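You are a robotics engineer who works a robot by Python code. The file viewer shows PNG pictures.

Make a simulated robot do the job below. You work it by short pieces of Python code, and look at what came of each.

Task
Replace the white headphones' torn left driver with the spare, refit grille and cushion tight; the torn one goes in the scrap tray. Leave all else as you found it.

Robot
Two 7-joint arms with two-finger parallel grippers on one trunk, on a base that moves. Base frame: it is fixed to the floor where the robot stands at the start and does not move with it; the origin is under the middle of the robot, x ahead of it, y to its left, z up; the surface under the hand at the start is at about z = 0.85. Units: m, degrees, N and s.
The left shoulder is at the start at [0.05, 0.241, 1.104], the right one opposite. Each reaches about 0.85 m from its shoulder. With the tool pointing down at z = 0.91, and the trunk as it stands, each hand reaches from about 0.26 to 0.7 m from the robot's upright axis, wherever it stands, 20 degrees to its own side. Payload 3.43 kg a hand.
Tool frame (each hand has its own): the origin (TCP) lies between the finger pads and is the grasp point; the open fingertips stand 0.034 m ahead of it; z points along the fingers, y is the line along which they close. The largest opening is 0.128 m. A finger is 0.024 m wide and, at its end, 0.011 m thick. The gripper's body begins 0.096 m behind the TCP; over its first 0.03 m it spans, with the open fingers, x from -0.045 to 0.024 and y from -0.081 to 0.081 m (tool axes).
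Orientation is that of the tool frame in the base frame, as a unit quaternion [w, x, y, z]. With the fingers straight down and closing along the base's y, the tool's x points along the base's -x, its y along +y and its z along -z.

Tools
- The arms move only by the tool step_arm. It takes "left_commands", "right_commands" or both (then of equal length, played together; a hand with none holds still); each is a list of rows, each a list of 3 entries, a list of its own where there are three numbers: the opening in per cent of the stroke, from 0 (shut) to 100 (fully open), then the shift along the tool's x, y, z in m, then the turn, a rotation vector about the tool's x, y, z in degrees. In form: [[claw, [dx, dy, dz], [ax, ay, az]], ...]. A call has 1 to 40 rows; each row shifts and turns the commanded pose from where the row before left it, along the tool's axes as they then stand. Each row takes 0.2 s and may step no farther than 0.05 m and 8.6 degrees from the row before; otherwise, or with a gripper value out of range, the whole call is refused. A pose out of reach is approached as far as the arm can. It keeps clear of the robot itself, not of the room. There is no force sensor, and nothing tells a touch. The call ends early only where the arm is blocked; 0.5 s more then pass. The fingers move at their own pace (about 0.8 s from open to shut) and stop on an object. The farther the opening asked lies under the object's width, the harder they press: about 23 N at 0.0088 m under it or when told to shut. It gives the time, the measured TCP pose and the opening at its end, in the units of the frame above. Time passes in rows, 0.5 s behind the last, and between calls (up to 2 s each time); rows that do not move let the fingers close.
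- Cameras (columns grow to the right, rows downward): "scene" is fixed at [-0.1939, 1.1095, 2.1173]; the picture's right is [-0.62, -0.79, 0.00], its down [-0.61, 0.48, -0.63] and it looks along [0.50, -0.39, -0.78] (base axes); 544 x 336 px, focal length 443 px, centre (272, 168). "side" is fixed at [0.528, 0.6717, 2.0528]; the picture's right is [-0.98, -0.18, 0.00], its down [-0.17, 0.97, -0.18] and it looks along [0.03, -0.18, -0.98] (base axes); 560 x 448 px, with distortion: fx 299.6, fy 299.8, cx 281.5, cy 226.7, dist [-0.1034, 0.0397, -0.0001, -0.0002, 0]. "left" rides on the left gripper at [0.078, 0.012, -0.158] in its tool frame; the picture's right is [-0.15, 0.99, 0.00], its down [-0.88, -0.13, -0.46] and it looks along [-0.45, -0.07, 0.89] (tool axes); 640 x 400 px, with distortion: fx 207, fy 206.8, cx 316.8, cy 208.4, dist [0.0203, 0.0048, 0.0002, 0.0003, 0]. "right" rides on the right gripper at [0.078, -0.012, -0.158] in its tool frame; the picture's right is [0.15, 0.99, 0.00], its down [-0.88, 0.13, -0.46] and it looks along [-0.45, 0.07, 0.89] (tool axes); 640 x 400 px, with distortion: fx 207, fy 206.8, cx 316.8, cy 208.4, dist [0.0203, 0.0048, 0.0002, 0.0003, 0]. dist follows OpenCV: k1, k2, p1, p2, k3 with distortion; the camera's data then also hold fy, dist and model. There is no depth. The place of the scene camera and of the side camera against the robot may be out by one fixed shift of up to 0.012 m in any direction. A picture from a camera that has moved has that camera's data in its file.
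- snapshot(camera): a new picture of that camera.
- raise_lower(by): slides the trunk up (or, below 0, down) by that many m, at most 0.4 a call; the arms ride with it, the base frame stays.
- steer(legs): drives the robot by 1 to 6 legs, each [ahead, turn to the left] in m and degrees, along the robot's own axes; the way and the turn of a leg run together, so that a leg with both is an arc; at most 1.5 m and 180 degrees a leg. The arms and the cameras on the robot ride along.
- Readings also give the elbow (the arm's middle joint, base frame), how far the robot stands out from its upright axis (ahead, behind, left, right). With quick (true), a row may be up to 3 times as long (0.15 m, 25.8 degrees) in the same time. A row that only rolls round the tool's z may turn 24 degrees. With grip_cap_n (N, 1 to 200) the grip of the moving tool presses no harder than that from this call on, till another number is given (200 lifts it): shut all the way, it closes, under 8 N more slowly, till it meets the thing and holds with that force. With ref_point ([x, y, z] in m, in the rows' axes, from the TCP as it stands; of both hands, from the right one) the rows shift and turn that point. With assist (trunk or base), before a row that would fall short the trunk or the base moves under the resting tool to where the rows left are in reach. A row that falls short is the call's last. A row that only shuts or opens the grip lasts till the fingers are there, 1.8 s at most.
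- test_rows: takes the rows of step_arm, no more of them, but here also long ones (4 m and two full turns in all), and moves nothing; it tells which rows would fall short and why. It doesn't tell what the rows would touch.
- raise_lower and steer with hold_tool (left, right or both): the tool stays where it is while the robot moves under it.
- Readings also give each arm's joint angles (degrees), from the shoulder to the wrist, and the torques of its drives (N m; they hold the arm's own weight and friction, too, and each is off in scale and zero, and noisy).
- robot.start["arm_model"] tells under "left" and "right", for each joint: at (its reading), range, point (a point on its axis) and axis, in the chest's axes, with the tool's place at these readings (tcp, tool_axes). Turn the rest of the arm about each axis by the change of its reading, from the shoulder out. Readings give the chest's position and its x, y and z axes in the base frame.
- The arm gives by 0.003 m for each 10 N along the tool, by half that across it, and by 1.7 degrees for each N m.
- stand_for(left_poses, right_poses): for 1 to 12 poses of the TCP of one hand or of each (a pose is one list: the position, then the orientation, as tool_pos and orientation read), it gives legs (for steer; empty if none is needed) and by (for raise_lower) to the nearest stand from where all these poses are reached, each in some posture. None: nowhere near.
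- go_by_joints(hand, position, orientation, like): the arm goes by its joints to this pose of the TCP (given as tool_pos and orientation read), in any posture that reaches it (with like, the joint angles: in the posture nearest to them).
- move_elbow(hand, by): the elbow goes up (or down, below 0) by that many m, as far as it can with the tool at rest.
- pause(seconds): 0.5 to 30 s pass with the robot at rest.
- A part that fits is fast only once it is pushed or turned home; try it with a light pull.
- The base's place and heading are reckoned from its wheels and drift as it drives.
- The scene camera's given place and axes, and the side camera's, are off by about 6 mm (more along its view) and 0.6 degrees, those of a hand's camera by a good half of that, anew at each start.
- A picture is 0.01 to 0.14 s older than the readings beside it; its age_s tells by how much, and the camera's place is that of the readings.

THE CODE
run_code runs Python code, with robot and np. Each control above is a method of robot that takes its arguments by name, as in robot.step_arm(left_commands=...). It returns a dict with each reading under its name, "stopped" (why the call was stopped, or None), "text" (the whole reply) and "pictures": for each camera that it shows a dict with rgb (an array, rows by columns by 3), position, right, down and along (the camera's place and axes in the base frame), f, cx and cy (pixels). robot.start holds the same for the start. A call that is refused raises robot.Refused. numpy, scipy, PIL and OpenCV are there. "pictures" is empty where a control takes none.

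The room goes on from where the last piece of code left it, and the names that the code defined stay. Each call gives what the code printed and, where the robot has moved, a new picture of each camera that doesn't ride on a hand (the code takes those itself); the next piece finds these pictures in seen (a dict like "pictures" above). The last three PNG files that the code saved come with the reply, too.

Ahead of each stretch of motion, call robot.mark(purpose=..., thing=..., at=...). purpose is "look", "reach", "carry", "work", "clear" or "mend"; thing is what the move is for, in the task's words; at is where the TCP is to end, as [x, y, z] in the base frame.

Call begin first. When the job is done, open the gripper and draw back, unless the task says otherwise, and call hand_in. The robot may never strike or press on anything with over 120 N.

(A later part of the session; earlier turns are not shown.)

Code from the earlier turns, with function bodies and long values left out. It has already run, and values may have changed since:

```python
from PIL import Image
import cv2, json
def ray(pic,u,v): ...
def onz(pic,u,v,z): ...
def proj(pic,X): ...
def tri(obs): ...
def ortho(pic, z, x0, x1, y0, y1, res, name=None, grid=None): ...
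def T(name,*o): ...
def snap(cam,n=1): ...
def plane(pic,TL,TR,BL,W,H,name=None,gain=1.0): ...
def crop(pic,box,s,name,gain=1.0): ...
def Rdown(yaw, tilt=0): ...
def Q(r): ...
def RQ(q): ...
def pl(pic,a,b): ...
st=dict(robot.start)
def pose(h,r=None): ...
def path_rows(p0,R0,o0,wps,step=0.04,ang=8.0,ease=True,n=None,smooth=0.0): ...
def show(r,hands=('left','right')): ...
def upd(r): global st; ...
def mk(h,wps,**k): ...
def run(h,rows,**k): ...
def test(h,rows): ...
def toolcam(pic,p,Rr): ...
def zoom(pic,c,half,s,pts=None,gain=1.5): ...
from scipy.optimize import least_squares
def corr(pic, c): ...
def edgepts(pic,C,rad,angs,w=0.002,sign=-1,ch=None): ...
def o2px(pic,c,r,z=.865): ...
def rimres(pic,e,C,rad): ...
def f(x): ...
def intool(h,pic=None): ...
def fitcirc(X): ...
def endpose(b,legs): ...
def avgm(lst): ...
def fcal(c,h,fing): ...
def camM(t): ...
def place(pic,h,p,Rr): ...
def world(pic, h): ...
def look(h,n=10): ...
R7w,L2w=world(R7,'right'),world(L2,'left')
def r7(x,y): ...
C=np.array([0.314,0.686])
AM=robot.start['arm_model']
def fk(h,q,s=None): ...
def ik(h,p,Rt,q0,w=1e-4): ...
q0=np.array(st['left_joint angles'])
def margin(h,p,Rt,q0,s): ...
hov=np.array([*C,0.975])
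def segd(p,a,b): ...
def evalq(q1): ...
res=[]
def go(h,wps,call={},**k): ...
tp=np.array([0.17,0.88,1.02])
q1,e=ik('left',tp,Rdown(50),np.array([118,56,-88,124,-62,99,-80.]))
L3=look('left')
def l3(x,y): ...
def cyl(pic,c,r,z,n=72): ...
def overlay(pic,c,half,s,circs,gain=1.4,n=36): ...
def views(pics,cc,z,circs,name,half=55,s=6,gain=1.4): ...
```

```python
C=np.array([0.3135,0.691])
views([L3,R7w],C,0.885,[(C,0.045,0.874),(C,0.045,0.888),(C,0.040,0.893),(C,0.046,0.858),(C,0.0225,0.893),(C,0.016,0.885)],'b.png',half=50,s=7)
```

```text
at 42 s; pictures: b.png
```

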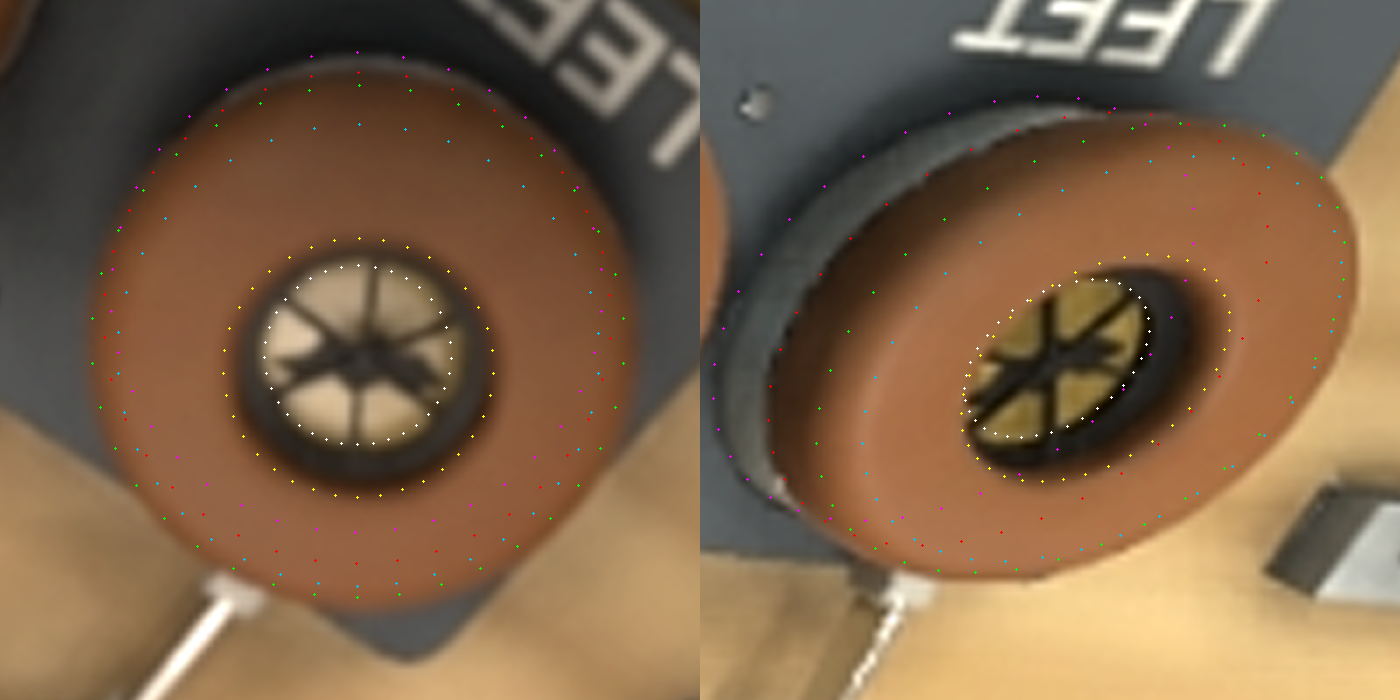

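```python
C=np.array([0.3138,0.6915])
r=go('left',[([*C,0.93],Rdown(59),85),([*C,0.9125],Rdown(59),85)],step=0.018)
if r and not r['stopped']:
    r=run('left',[[0,[0,0,0],[0,0,0]]],grip_cap_n=200)
    L4=look('left',6);R9=look('right',6);s_grip=dict(st)
    robot.mark(purpose='work',thing='left cushion',at=[*C,0.9205])
    r=run('left',[[0,[0,0,-0.002],[0,0,0]]]*4)
    L5=look('left',6);R10=look('right',6)
    Image.fromarray(np.vstack([np.hstack([zoom(p,(318,190),85,4,gain=1.4) for p in (L4,L5)]),np.hstack([zoom(p,(510,175),85,4,gain=1.3) for p in (R9,R10)])])).save('a.png')
```

```text
t 43.1 stopped None base [-0.0599, 0.5562, 20.1] chest [-0.0594, 0.5575, 1.1032]
left [0.3151 0.6903 0.9129] yaw 58.9 z-axis [ 0.003  0.002 -1.   ] open 0.109 
  q [104.3, 12.9, -97.4, 98.9, -77.0, 83.8, -56.9] tau [9.59, 0.59, 5.07, -1.11, -0.06, -0.14, -0.02] elbow [0.166, 0.9481, 1.1791]
t 44.5 stopped None base [-0.0599, 0.5562, 20.1] chest [-0.0596, 0.5577, 1.1032]
left [0.3138 0.691  0.9125] yaw 59.3 z-axis [-0.002 -0.001 -1.   ] open 0.0919 
  q [104.2, 13.0, -97.4, 98.8, -76.8, 83.9, -56.8] tau [10.19, 0.04, 5.97, -1.52, -0.31, -1.03, -0.01] elbow [0.1647, 0.9507, 1.1758]
t 45.6 stopped None base [-0.0599, 0.5562, 20.1] chest [-0.0594, 0.5575, 1.1032]
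left [0.3139 0.6902 0.9204] yaw 59.2 z-axis [ 0.002 -0.003 -1.   ] open 0.0919 
  q [104.8, 13.0, -96.7, 98.6, -76.1, 84.6, -56.9] tau [10.21, 0.18, 5.59, -1.56, 0.02, -0.02, -0.01] elbow [0.1638, 0.9547, 1.1786]
at 46 s; pictures: scene, side, a.png
```

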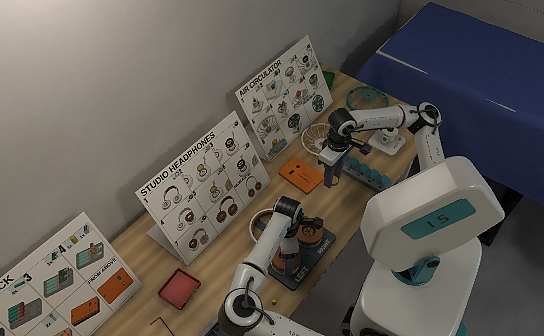

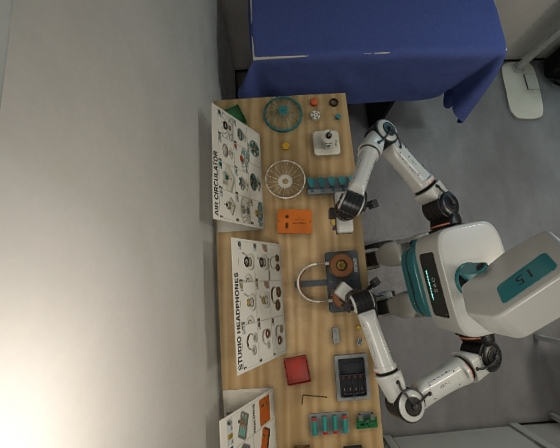

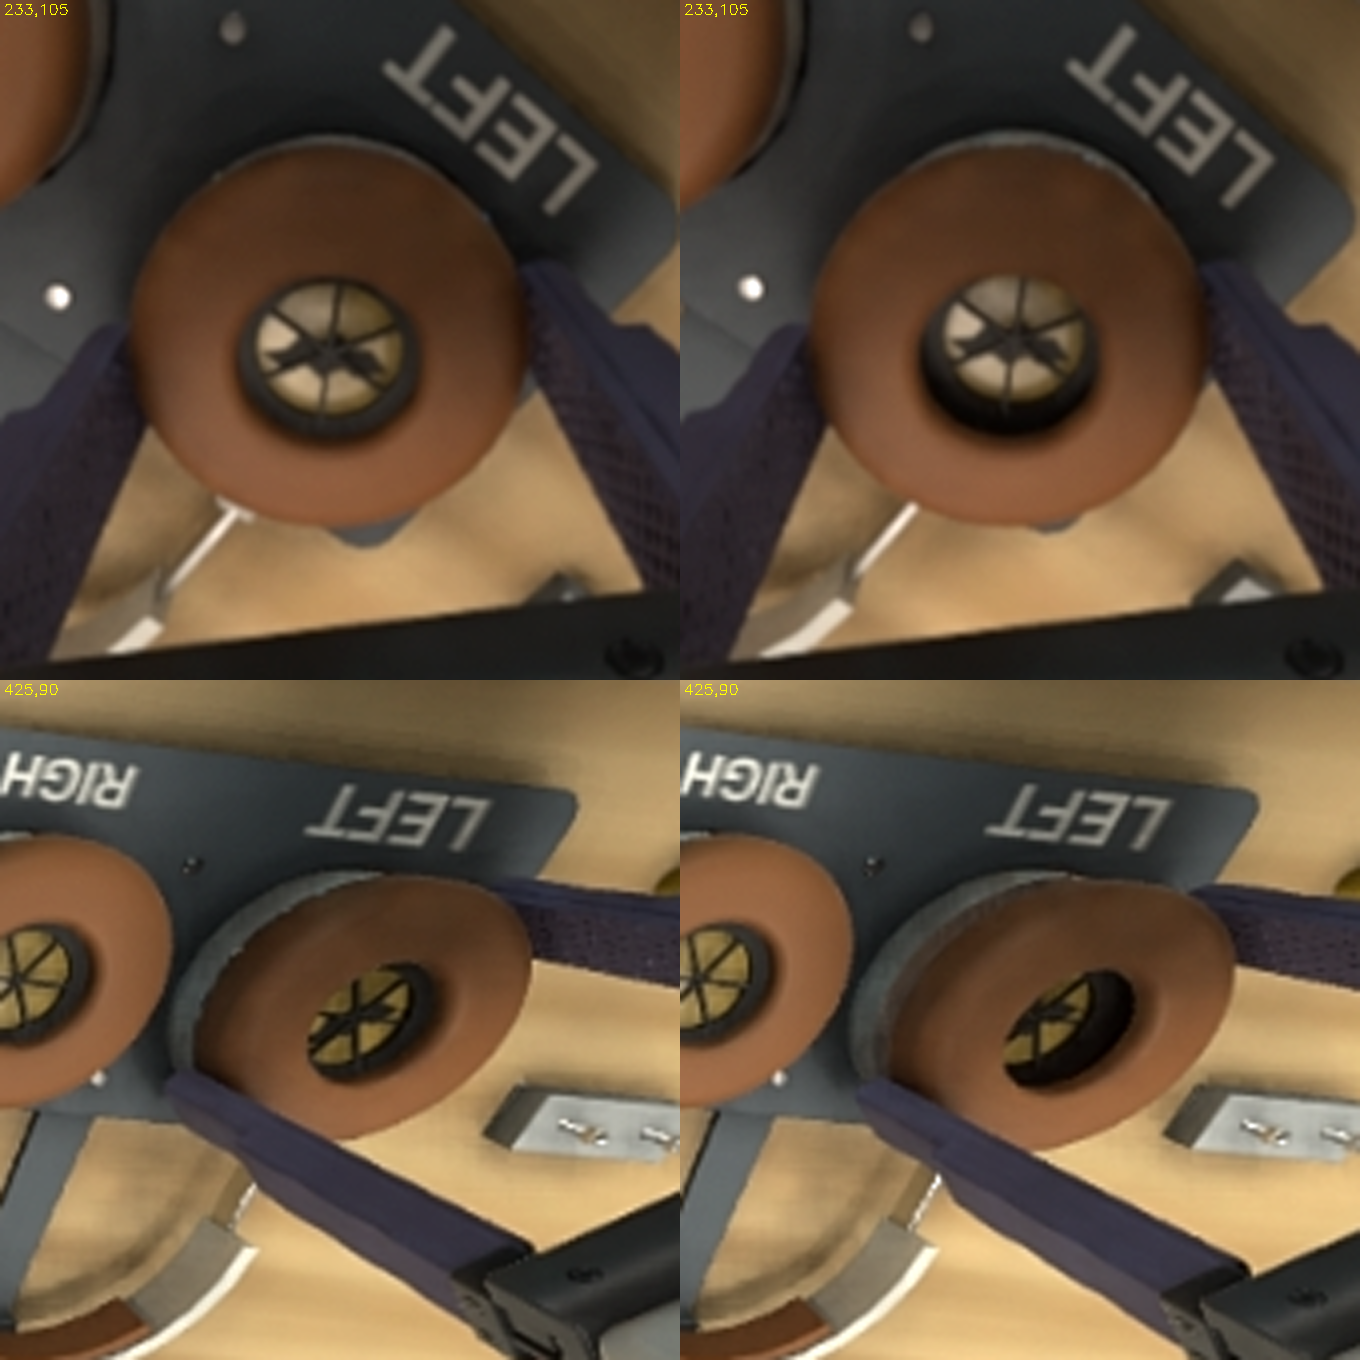

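```python
PC=np.array([0.425,0.832])
robot.mark(purpose='carry',thing='left cushion',at=[*PC,0.8885])
r=go('left',[([*C,0.955],Rdown(59),0),([*PC,0.95],Rdown(59),0),([*PC,0.897],Rdown(59),0)],step=0.028,smooth=0.7)
L6=look('left',6);R11=look('right',12)
crop(L6,(160,40,480,300),4,'a.png',1.3);crop(R11,(450,110,640,290),6,'b.png',1.3)
```

```text
t 48.2 stopped None base [-0.0599, 0.5562, 20.1] chest [-0.0593, 0.5575, 1.1035]
left [0.4246 0.8321 0.8973] yaw 59.2 z-axis [ 0.001  0.003 -1.   ] open 0.0919 
  q [98.7, 17.0, -99.1, 69.7, -80.0, 86.8, -89.3] tau [11.82, 0.11, 4.89, -0.85, -0.07, -0.11, 0.05] elbow [0.1574, 0.9676, 1.1459]
at 48 s; pictures: scene, side, a.png, b.png
```

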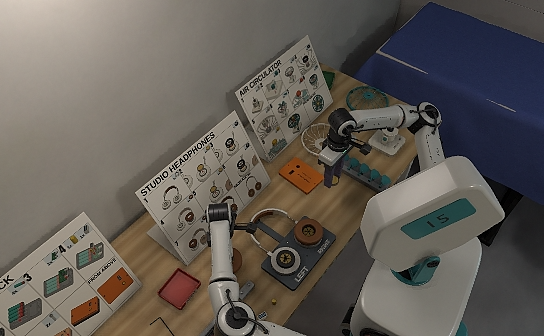

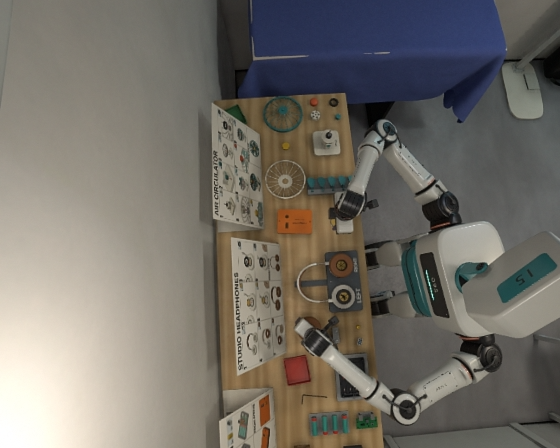

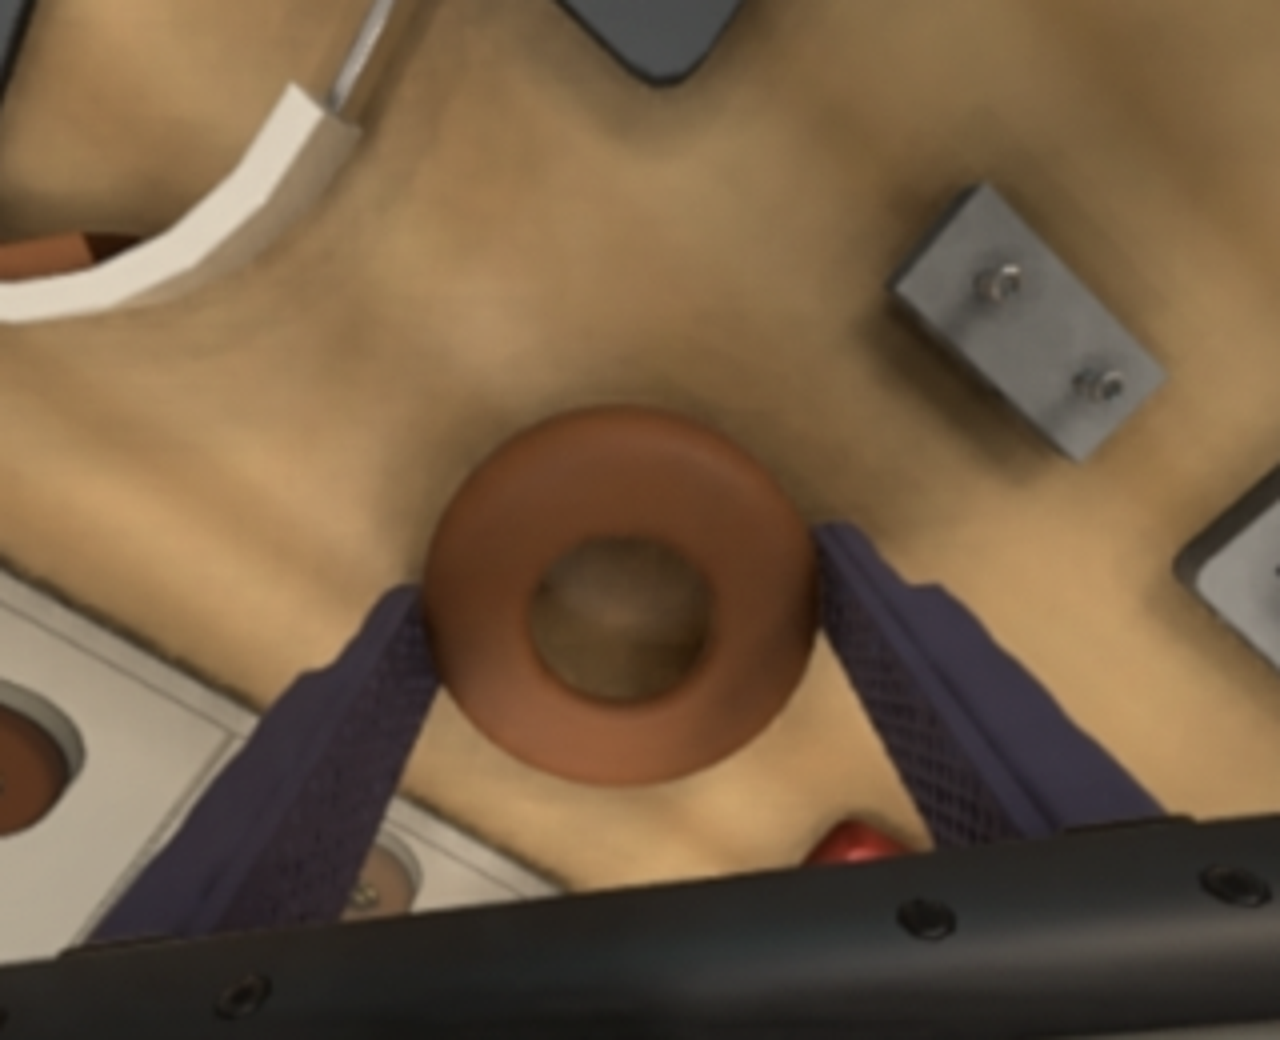

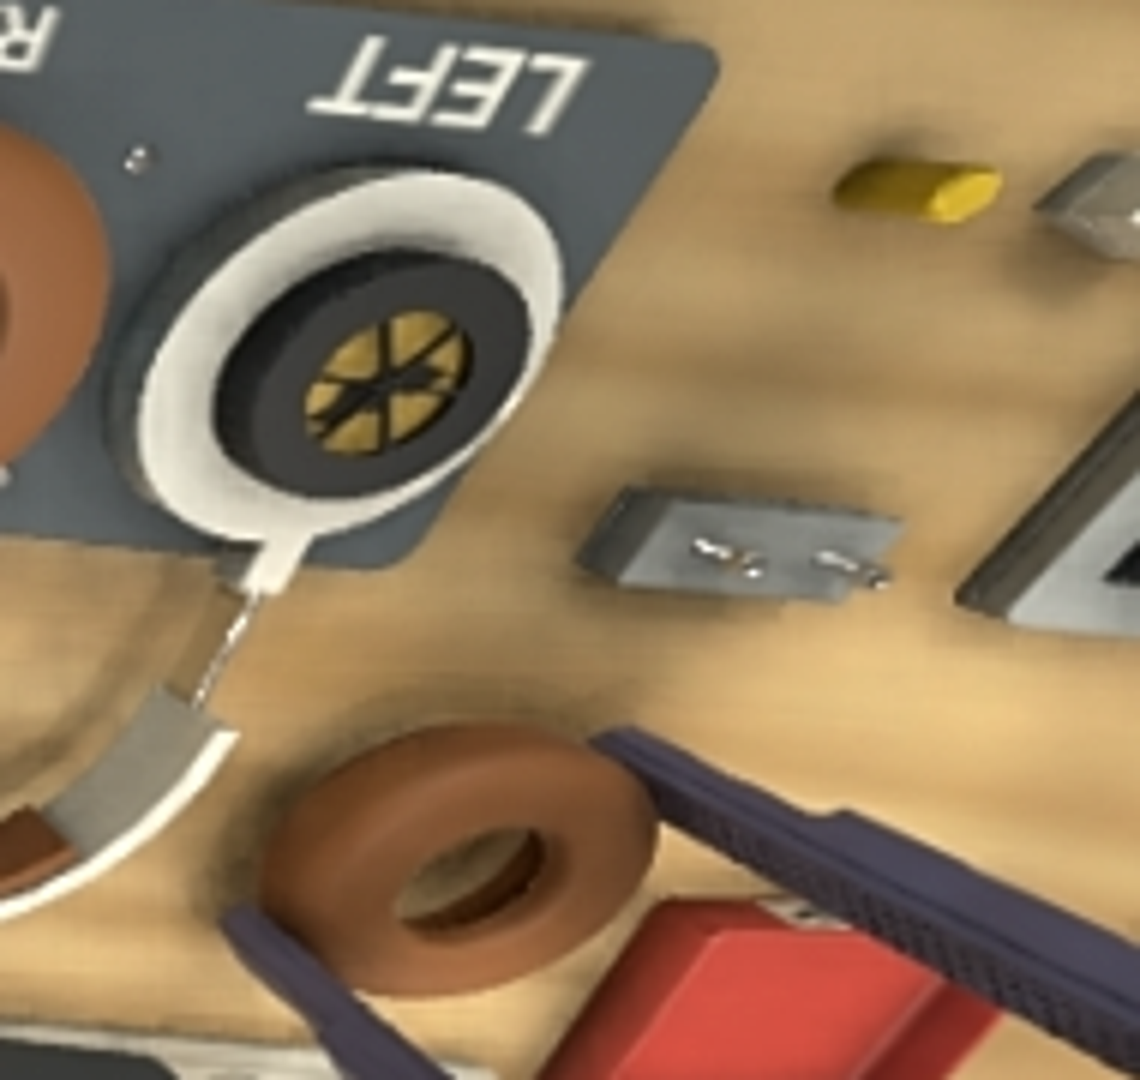

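```python
r=go('left',[([*PC,0.8878],Rdown(59),0)],n=2,ease=False)
Lp=look('left',4);s_park=dict(st)
robot.mark(purpose='clear',thing='left cushion',at=[*PC,0.93])
r=run('left',[[84,[0,0,0],[0,0,0]]])
Lp2=look('left',4)
robot.mark(purpose='reach',thing='left grille',at=[*C,0.911])
r=go('left',[([*PC,0.94],Rdown(50),84),([*C,0.948],Rdown(-38),64)],step=0.03,ang=8.3,smooth=0.8)
L7=look('left',12);R12=look('right',8)
crop(L7,(0,0,640,400),2,'a.png',1.3);crop(L7,(260,120,380,240),8,'b.png',1.5)
Image.fromarray(np.hstack([zoom(p,(318,190),85,4,gain=1.4) for p in (Lp,Lp2)])).save('c.png')
```

```text
t 49.1 stopped None base [-0.0599, 0.5562, 20.1] chest [-0.0594, 0.5575, 1.1035]
left [0.4253 0.8314 0.8863] yaw 58.7 z-axis [ 0.  0. -1.] open 0.0919 
  q [97.9, 17.0, -99.4, 69.9, -80.6, 86.0, -89.7] tau [12.12, 0.03, 5.15, -0.98, 0.04, -0.04, -0.03] elbow [0.1599, 0.9704, 1.1417]
t 49.6 stopped None base [-0.0599, 0.5562, 20.1] chest [-0.0594, 0.5575, 1.1035]
left [0.4256 0.8316 0.8864] yaw 58.7 z-axis [-0.005 -0.003 -1.   ] open 0.1071 
  q [97.7, 17.0, -99.3, 69.3, -80.2, 86.2, -90.2] tau [12.07, -0.68, 4.96, -0.91, 0.01, 0.02, 0.04] elbow [0.1586, 0.9723, 1.1414]
t 53.1 stopped None base [-0.0599, 0.5562, 20.1] chest [-0.0594, 0.5575, 1.1028]
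left [0.3146 0.692  0.9486] yaw -37.8 z-axis [ 0.006  0.004 -1.   ] open 0.0871 
  q [102.8, 13.3, -89.5, 97.7, -77.6, 91.7, -153.4] tau [9.76, -0.15, 5.44, -1.24, 0.03, 0.02, 0.05] elbow [0.165, 0.9514, 1.1732]
at 53 s; pictures: scene, side, a.png, b.png, c.png
```

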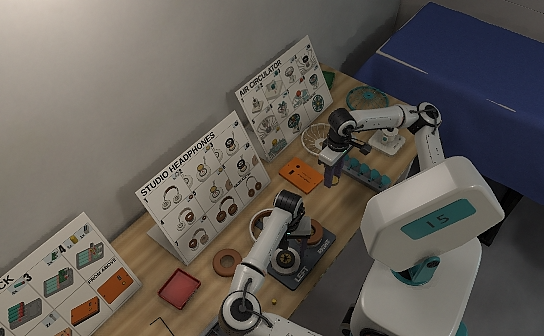

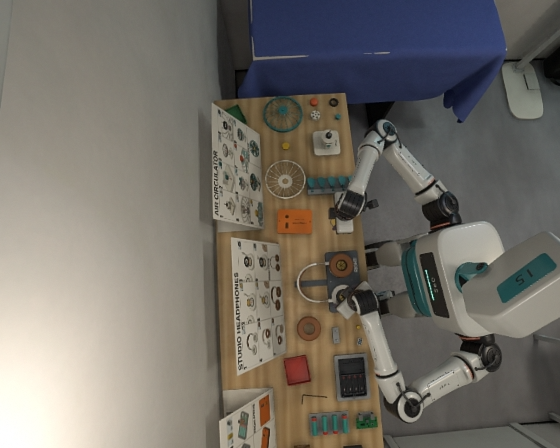

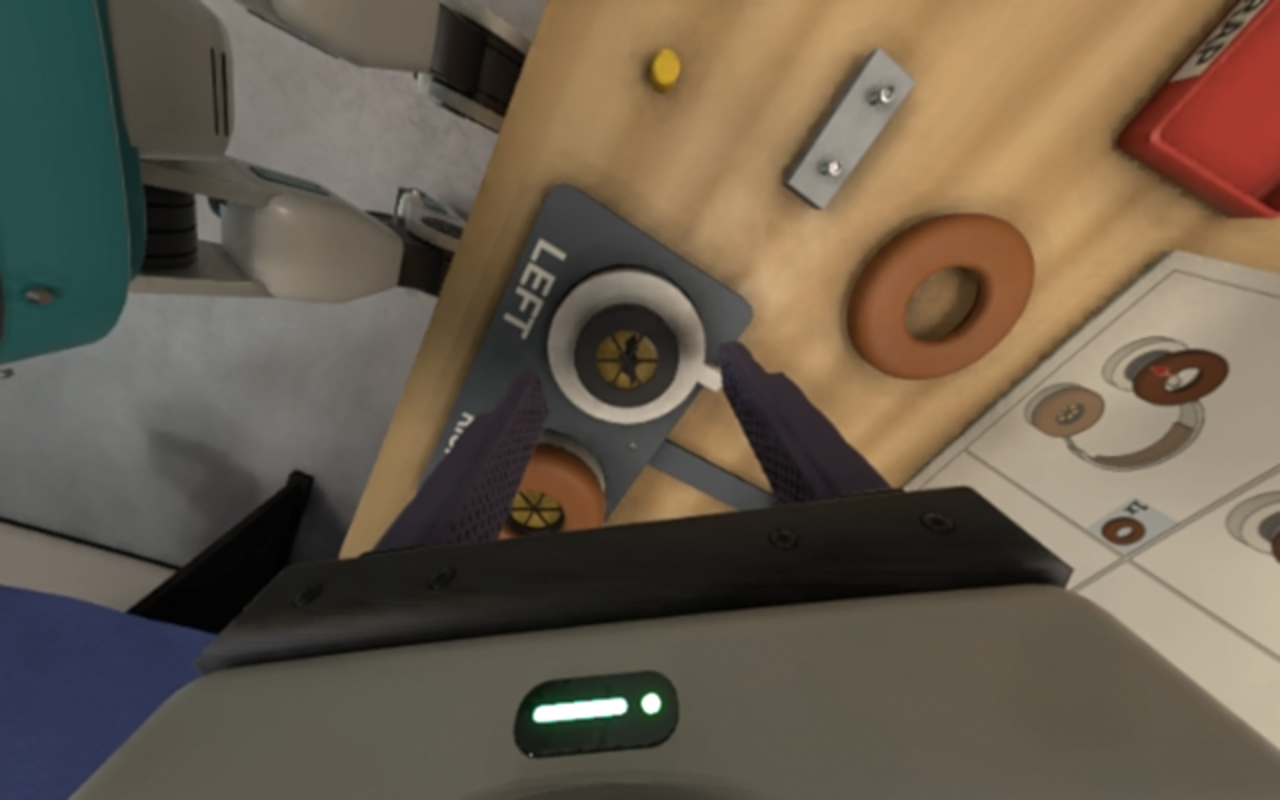

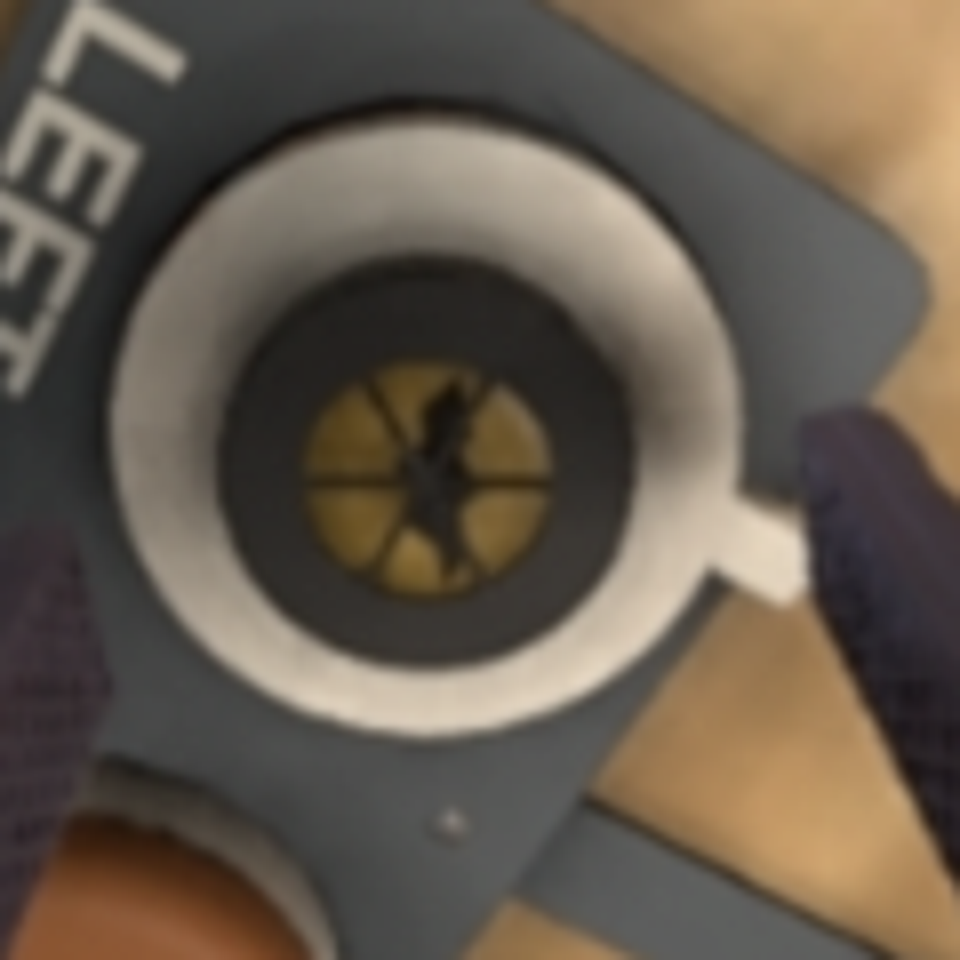

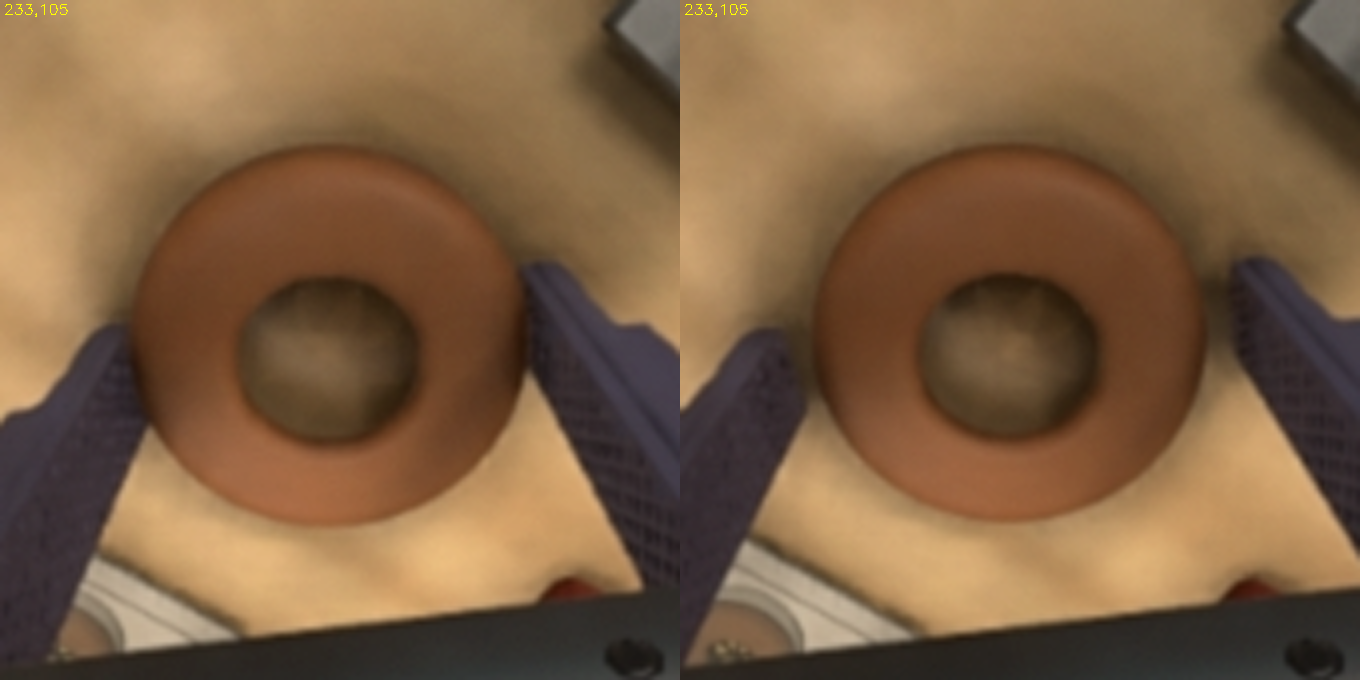

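```python
def fitring(pics,c,r,z,angs=None,w=0.002,sign=-1,ch=None,it=2,fixr=False):
    c=np.array(c,float)
    for _ in range(it):
        E=[edgepts(p,[*c,z],r,np.radians(np.arange(0,360,6) if angs is None else angs[i]),w=w,sign=sign,ch=ch) for i,p in enumerate(pics)]
        Ry=[np.array([ray(p,*uv) for uv in e]) for p,e in zip(pics,E)]
        def f(x):
            o=[]
            for p,d in zip(pics,Ry):
                X=p['position']+d*((x[3]-p['position'][2])/d[:,2])[:,None];o+=list(np.linalg.norm(X[:,:2]-x[:2],axis=1)-x[2])
            if len(pics)==1: o.append((x[2]-r if fixr else x[3]-z)*100)
            return np.array(o)*1000
        s=least_squares(f,[*c,r,z],loss='soft_l1',f_scale=0.3,x_scale=0.001);c=s.x[:2];r=s.x[2];z=s.x[3]
    print('ring',np.round(s.x,4),'med res mm %.2f'%np.median(np.abs(s.fun)));return s.x
face=fitring([L7,R11],C,0.044,0.875,angs=[np.arange(30,360,6),np.arange(160,350,5)])
gtop=fitring([L7,R11],C,0.029,0.886,angs=[np.arange(-120,40,5),np.arange(10,180,5)],sign=1)
gin=fitring([L7,R11],C,0.017,0.886,sign=-1,ch=[1,0,-0.5])
views([L7,R11],C,0.88,[(face[:2],face[2],face[3]),(gtop[:2],gtop[2],gtop[3]),(gtop[:2],gtop[2],face[3]),(gin[:2],gin[2],gin[3])],'b.png',half=44,s=8)
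```

```text
ring [0.3127 0.6904 0.0453 0.8745] med res mm 0.37
ring [0.3143 0.6899 0.0274 0.8866] med res mm 0.33
ring [0.3129 0.6904 0.0167 0.8849] med res mm 0.58
at 53 s; pictures: b.png
```

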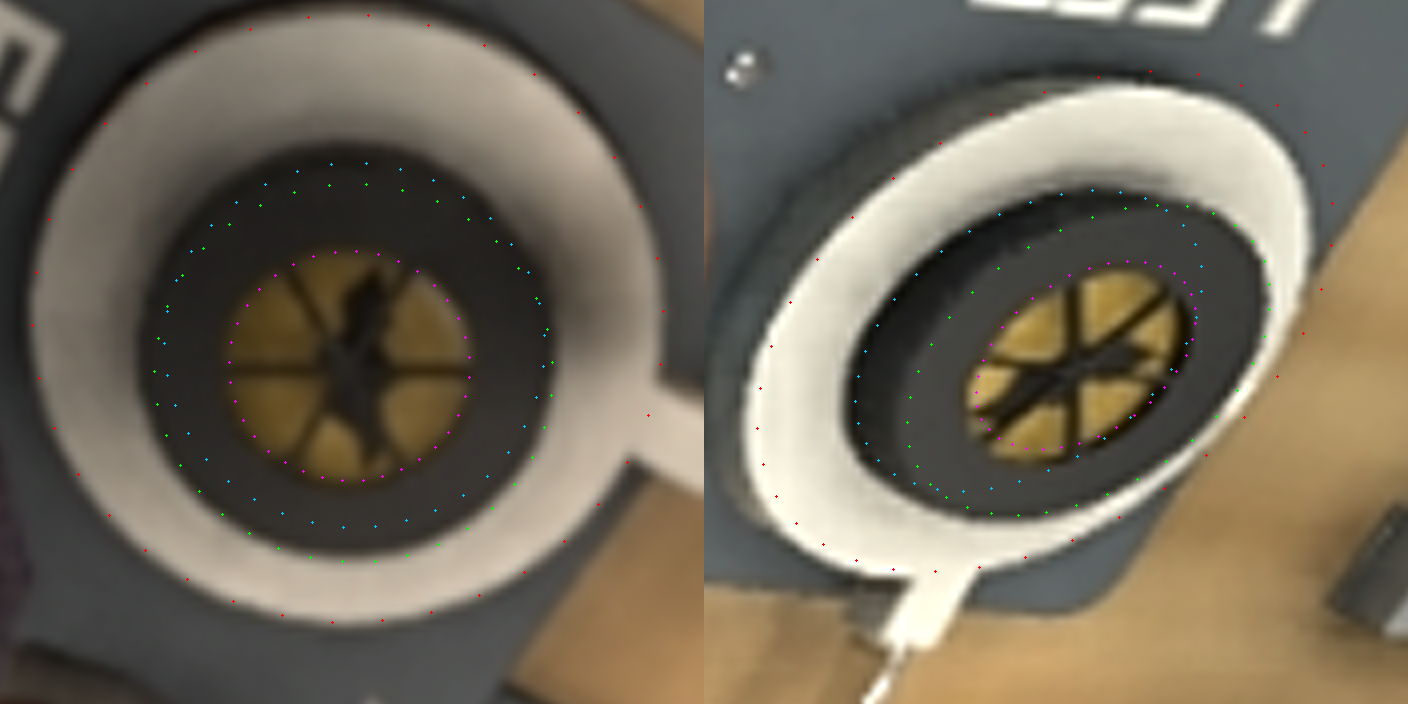

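```python
face=fitring([L7,R11],[0.313,0.691],0.0455,0.872,angs=[np.arange(30,360,6),np.r_[np.arange(30,60,5),np.arange(130,350,5)]],w=0.003,it=4)
gtop=fitring([L7,R11],[0.313,0.691],0.029,0.884,angs=[np.arange(-120,40,5),np.arange(10,180,5)],sign=1,w=0.003,it=4)
gbot=fitring([L7,R11],[0.313,0.691],0.029,0.873,angs=[np.arange(70,220,5),np.arange(200,350,5)],sign=1,w=0.003,it=4)
views([L7,R11],C,0.88,[(face[:2],face[2],face[3]),(gtop[:2],gtop[2],gtop[3]),(gbot[:2],gbot[2],gbot[3])],'b.png',half=44,s=8)
```

```text
ring [0.3142 0.6903 0.0453 0.8733] med res mm 0.87
ring [0.3143 0.6898 0.0273 0.8868] med res mm 0.35
ring [0.3142 0.6895 0.0307 0.8767] med res mm 0.35
at 53 s; pictures: b.png
```

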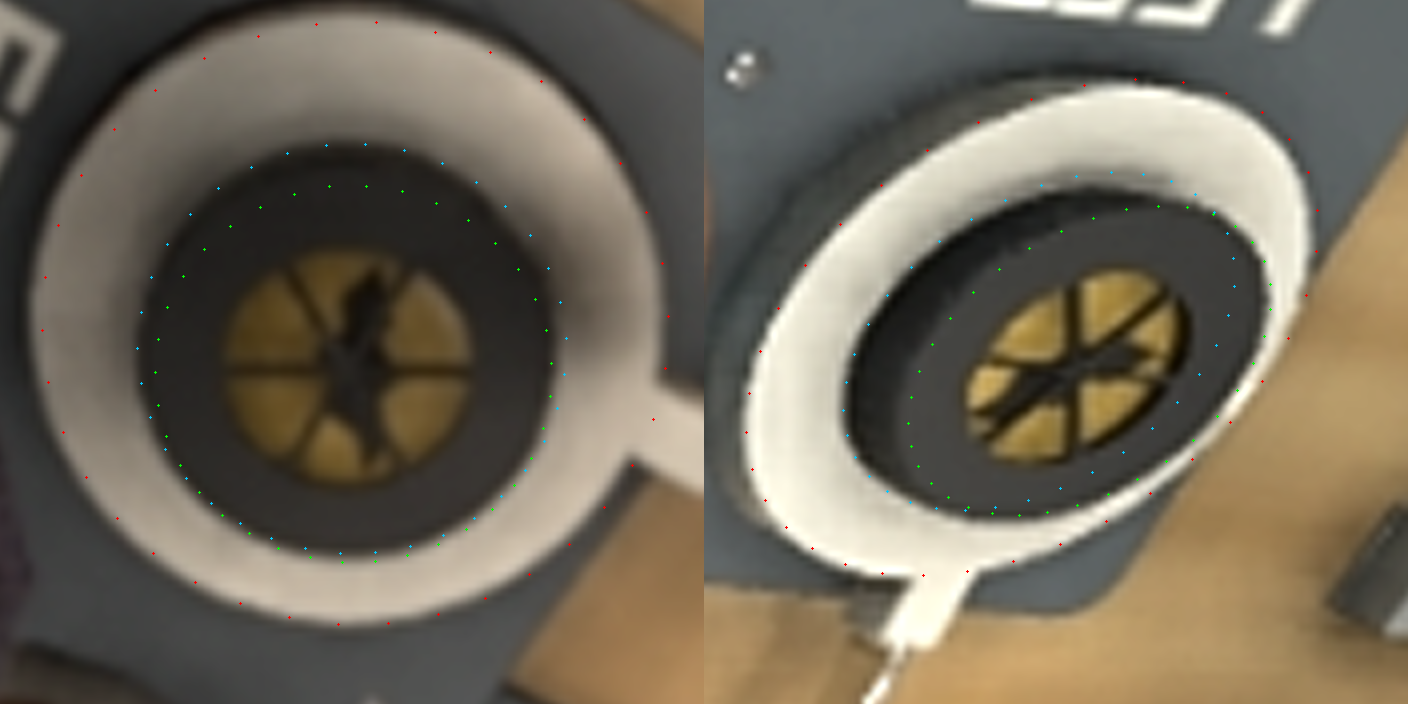

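```python
f1=fitring([L7],[0.3125,0.691],0.0455,0.874,angs=[np.arange(30,360,6)],it=3)
g1=fitring([L7],[0.3125,0.691],0.029,0.885,angs=[np.arange(-120,40,5)],sign=1,it=3)
h1=fitring([L7],[0.3125,0.691],0.017,0.885,ch=[1,0,-0.5],it=3)
Ct=L7['tR'].inv().apply(np.r_[f1[:2],0.874]-L7['tp']);print('in tool',Ct)
CG=f1[:2]
p,Rr=pose('left');off=p-L7['tp'];print(off)
r=go('left',[([*(CG+off[:2]),0.9115],Rdown(-38),60)],step=0.014)
L8=look('left',10);tl=intool('left',L8)
def tring(tl,r,z,angs=None,**k): return fitring([tl],[0,0],r,z,angs=None if angs is None else [angs],**k)
tring(tl,0.0455,0.0375,np.r_[np.arange(-50,50,4),np.arange(130,230,4)],w=0.003,it=3);tring(tl,0.017,0.0265,ch=[1,0,-0.5],it=3)
Image.fromarray(overlay(tl,(316,190),62,8,[([0,0],0.0455,0.0375),([0,0],0.029,0.0265),([0,0],0.029,0.0375),([0,0],0.017,0.0265)])).save('a.png')
```

```text
ring [0.3124 0.6904 0.0454 0.874 ] med res mm 0.26
ring [0.3127 0.69   0.029  0.885 ] med res mm 0.16
ring [0.3126 0.6904 0.0167 0.885 ] med res mm 0.25
in tool [-3.68377205e-05 -2.64766263e-03  7.52756747e-02]
[ 0.00108055 -0.00024475 -0.00069112]
t 54.8 stopped None base [-0.0599, 0.5562, 20.1] chest [-0.0594, 0.5575, 1.1028]
left [0.3134 0.6895 0.9105] yaw -38.2 z-axis [ 0.001 -0.003 -1.   ] open 0.0772 
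  q [99.2, 13.4, -92.0, 99.1, -81.1, 88.6, -152.9] tau [9.87, 0.03, 5.46, -1.04, -0.01, -0.02, 0.02] elbow [0.1714, 0.9559, 1.1508]
ring [0.     0.0003 0.0452 0.0375] med res mm 0.17
ring [0.0001 0.0006 0.0165 0.0265] med res mm 0.22
at 55 s; pictures: scene, side, a.png
```

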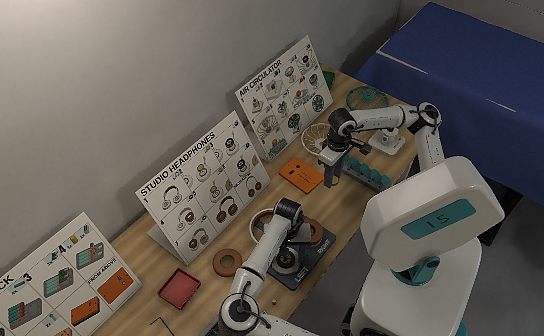

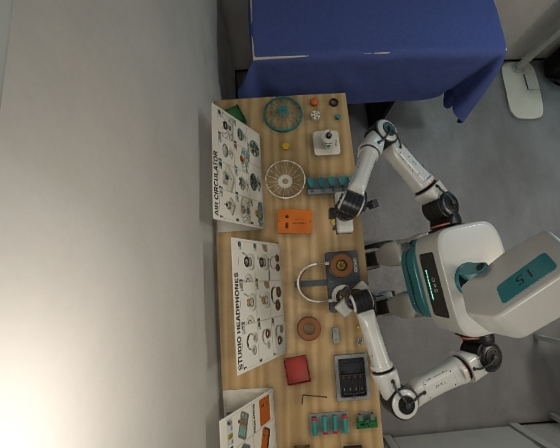

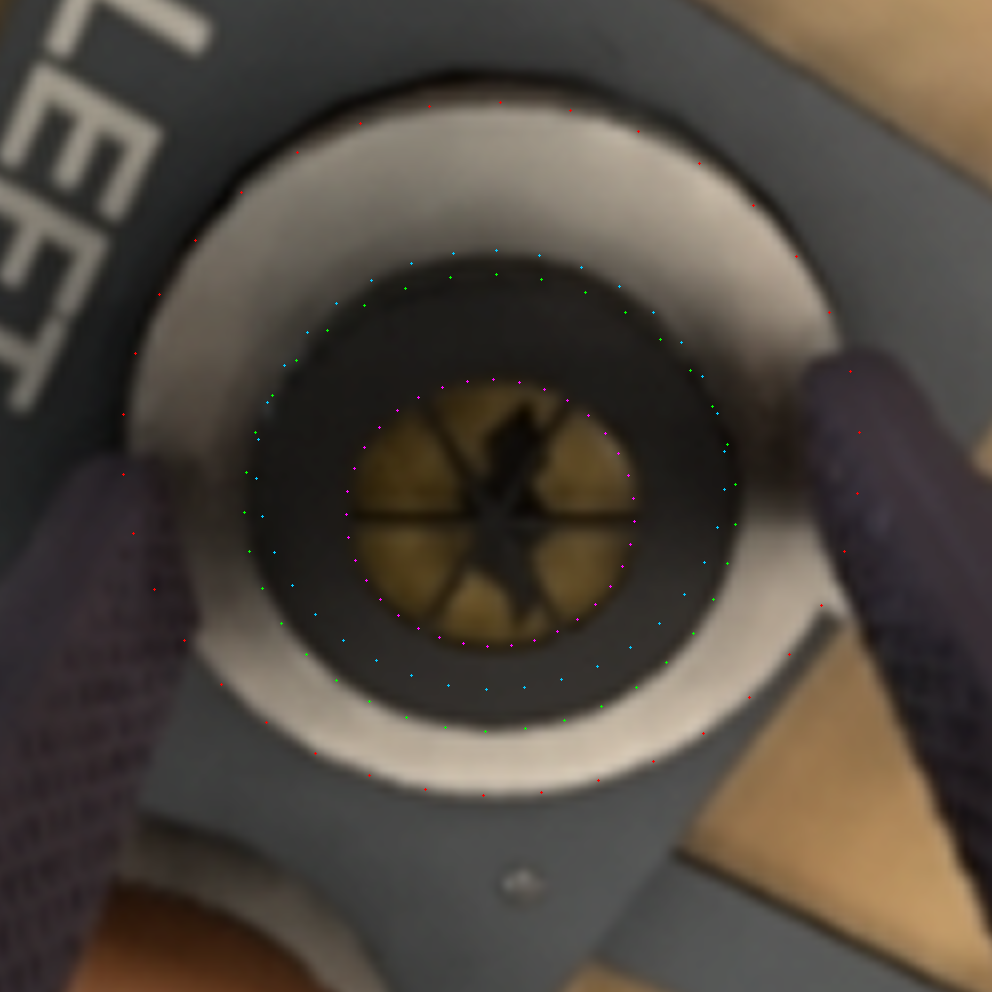

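```python
r=run('left',[[0,[0,0,0],[0,0,0]]])
s_g0=dict(st);L9=look('left',6);R13=look('right',6)
robot.mark(purpose='work',thing='left grille',at=[*CG,0.912])
r=run('left',[[0,[0,0,0],[0,0,-a]] for a in (4,7,10,12,12)])
L10=look('left',6);R14=look('right',6)
Image.fromarray(np.vstack([np.hstack([zoom(p,(318,190),85,4,gain=1.6) for p in (L9,L10)]),np.hstack([zoom(p,(510,175),85,4,gain=1.3) for p in (R13,R14)])])).save('a.png')
```

```text
t 55.8 stopped None base [-0.0599, 0.5562, 20.1] chest [-0.0594, 0.5575, 1.1028]
left [0.3133 0.6896 0.9104] yaw -38.2 z-axis [ 0.001 -0.003 -1.   ] open 0.0572 
  q [99.2, 13.4, -92.0, 99.1, -81.1, 88.6, -152.8] tau [9.99, 0.17, 5.44, -0.91, 0.02, -0.04, -0.01] elbow [0.1714, 0.9559, 1.1508]
t 57.3 stopped None base [-0.0599, 0.5562, 20.1] chest [-0.0606, 0.5573, 1.1037]
left [0.3134 0.6899 0.9117] yaw 7.3 z-axis [ 0.    -0.002 -1.   ] open 0.0572 
  q [101.3, 13.2, -94.3, 98.9, -79.3, 86.7, -108.0] tau [9.47, -0.59, 5.05, -1.37, -0.17, -0.83, 0.06] elbow [0.1683, 0.9516, 1.161]
at 57 s; pictures: scene, side, a.png
```

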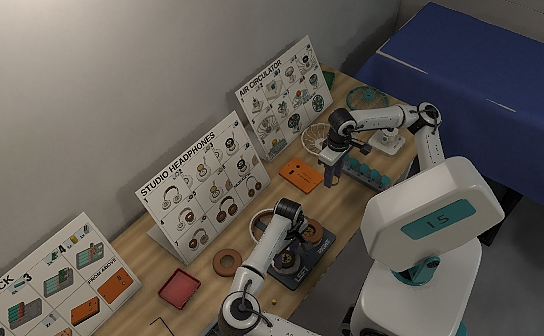

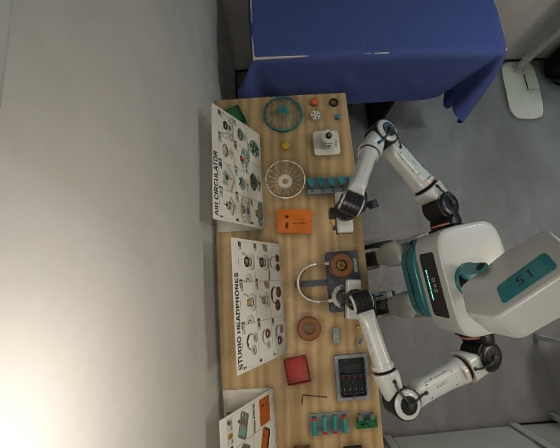

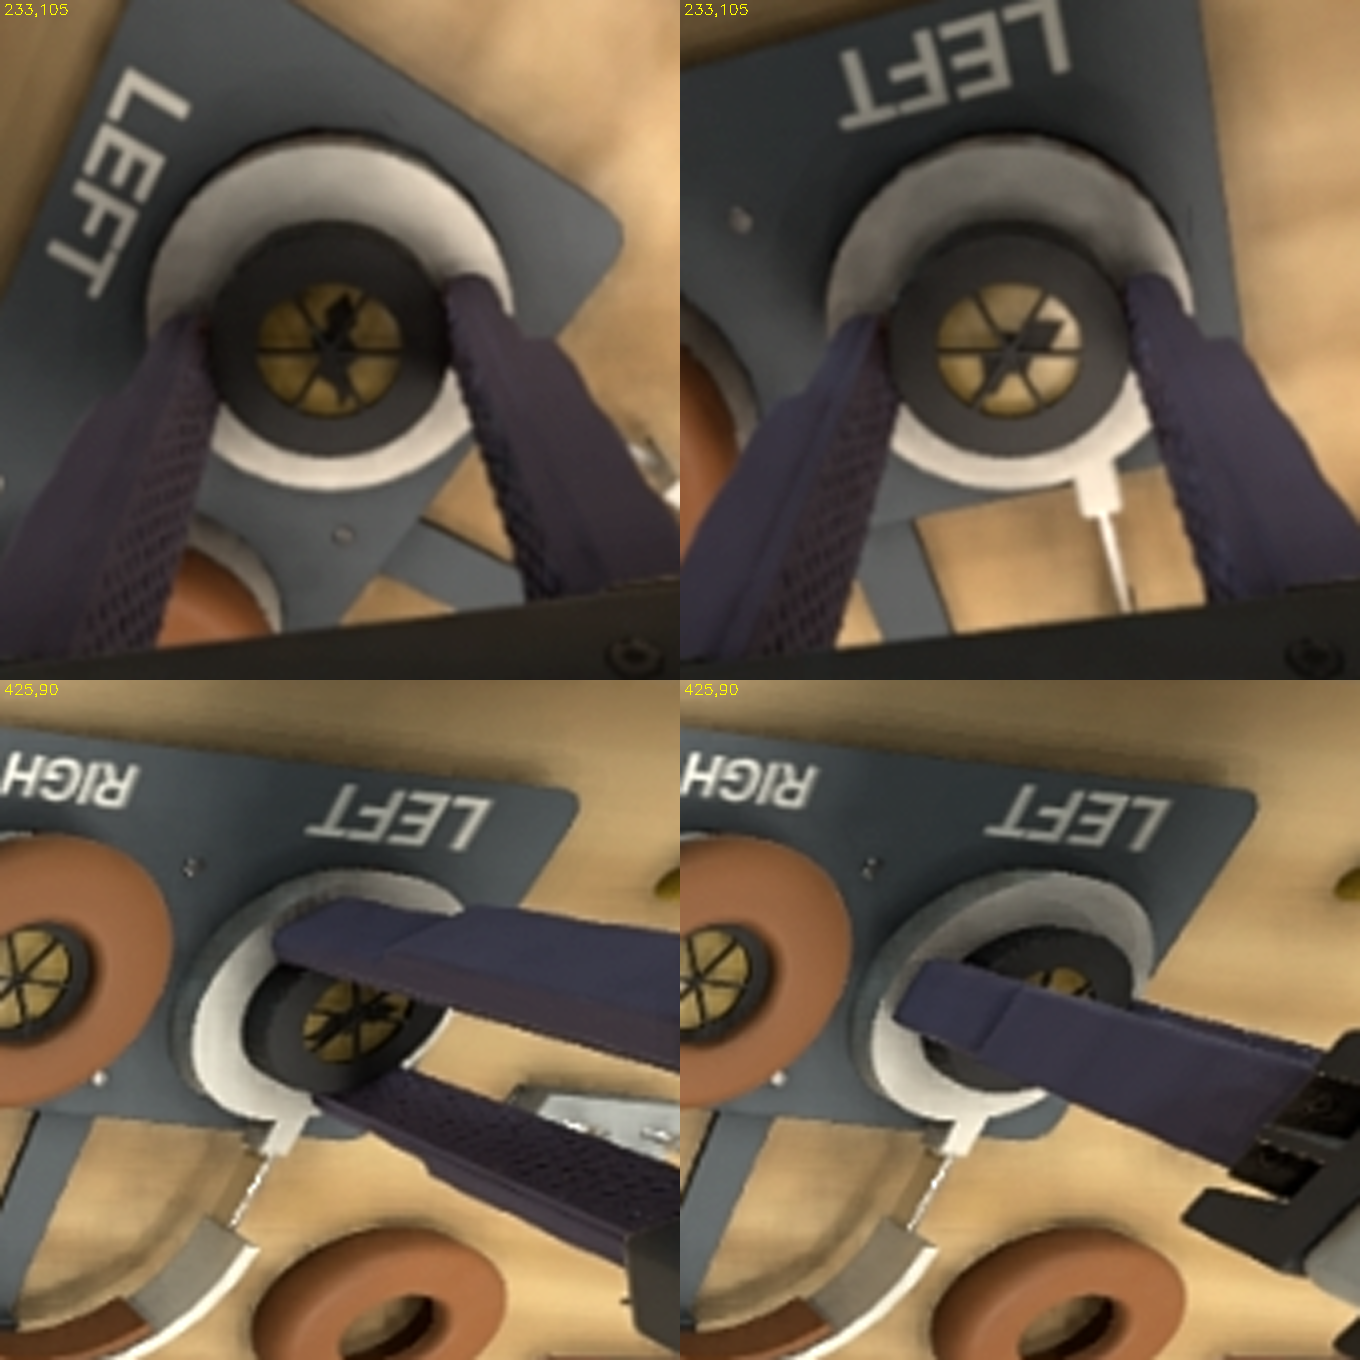

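```python
def cupdepth(pic,z0=0.0375,r=0.0452):
    tl=intool('left',pic)
    x=fitring([tl],[0,0],r,z0,angs=[np.r_[np.arange(-45,46,3),np.arange(135,226,3)]],w=0.003,it=3,fixr=True);return x
cupdepth(L9);cupdepth(L10)
r=run('left',[[0,[0,0,-0.00018],[0,0,-8.5]]]*16)
L11=look('left',8);R15=look('right',6);cupdepth(L11,0.039)
Image.fromarray(np.hstack([zoom(L11,(318,190),85,4,gain=1.6),zoom(R15,(510,175),85,4,gain=1.3)])).save('a.png')
```

```text
ring [-0.0001 -0.0002  0.0452  0.0373] med res mm 0.14
ring [0.0006 0.0002 0.0452 0.0364] med res mm 0.33
t 60.8 stopped None base [-0.0599, 0.5562, 20.1] chest [-0.06, 0.5581, 1.1015]
left [0.3116 0.6905 0.9132] yaw 143.2 z-axis [-0.003  0.003 -1.   ] open 0.0572 
  q [110.9, 11.7, -104.2, 98.9, -70.8, 78.1, 25.7] tau [10.63, -0.1, 6.36, -2.19, -0.18, -1.65, 0.06] elbow [0.1597, 0.9423, 1.2043]
ring [-0.0001 -0.0002  0.0452  0.0378] med res mm 0.13
at 61 s; pictures: scene, side, a.png
```

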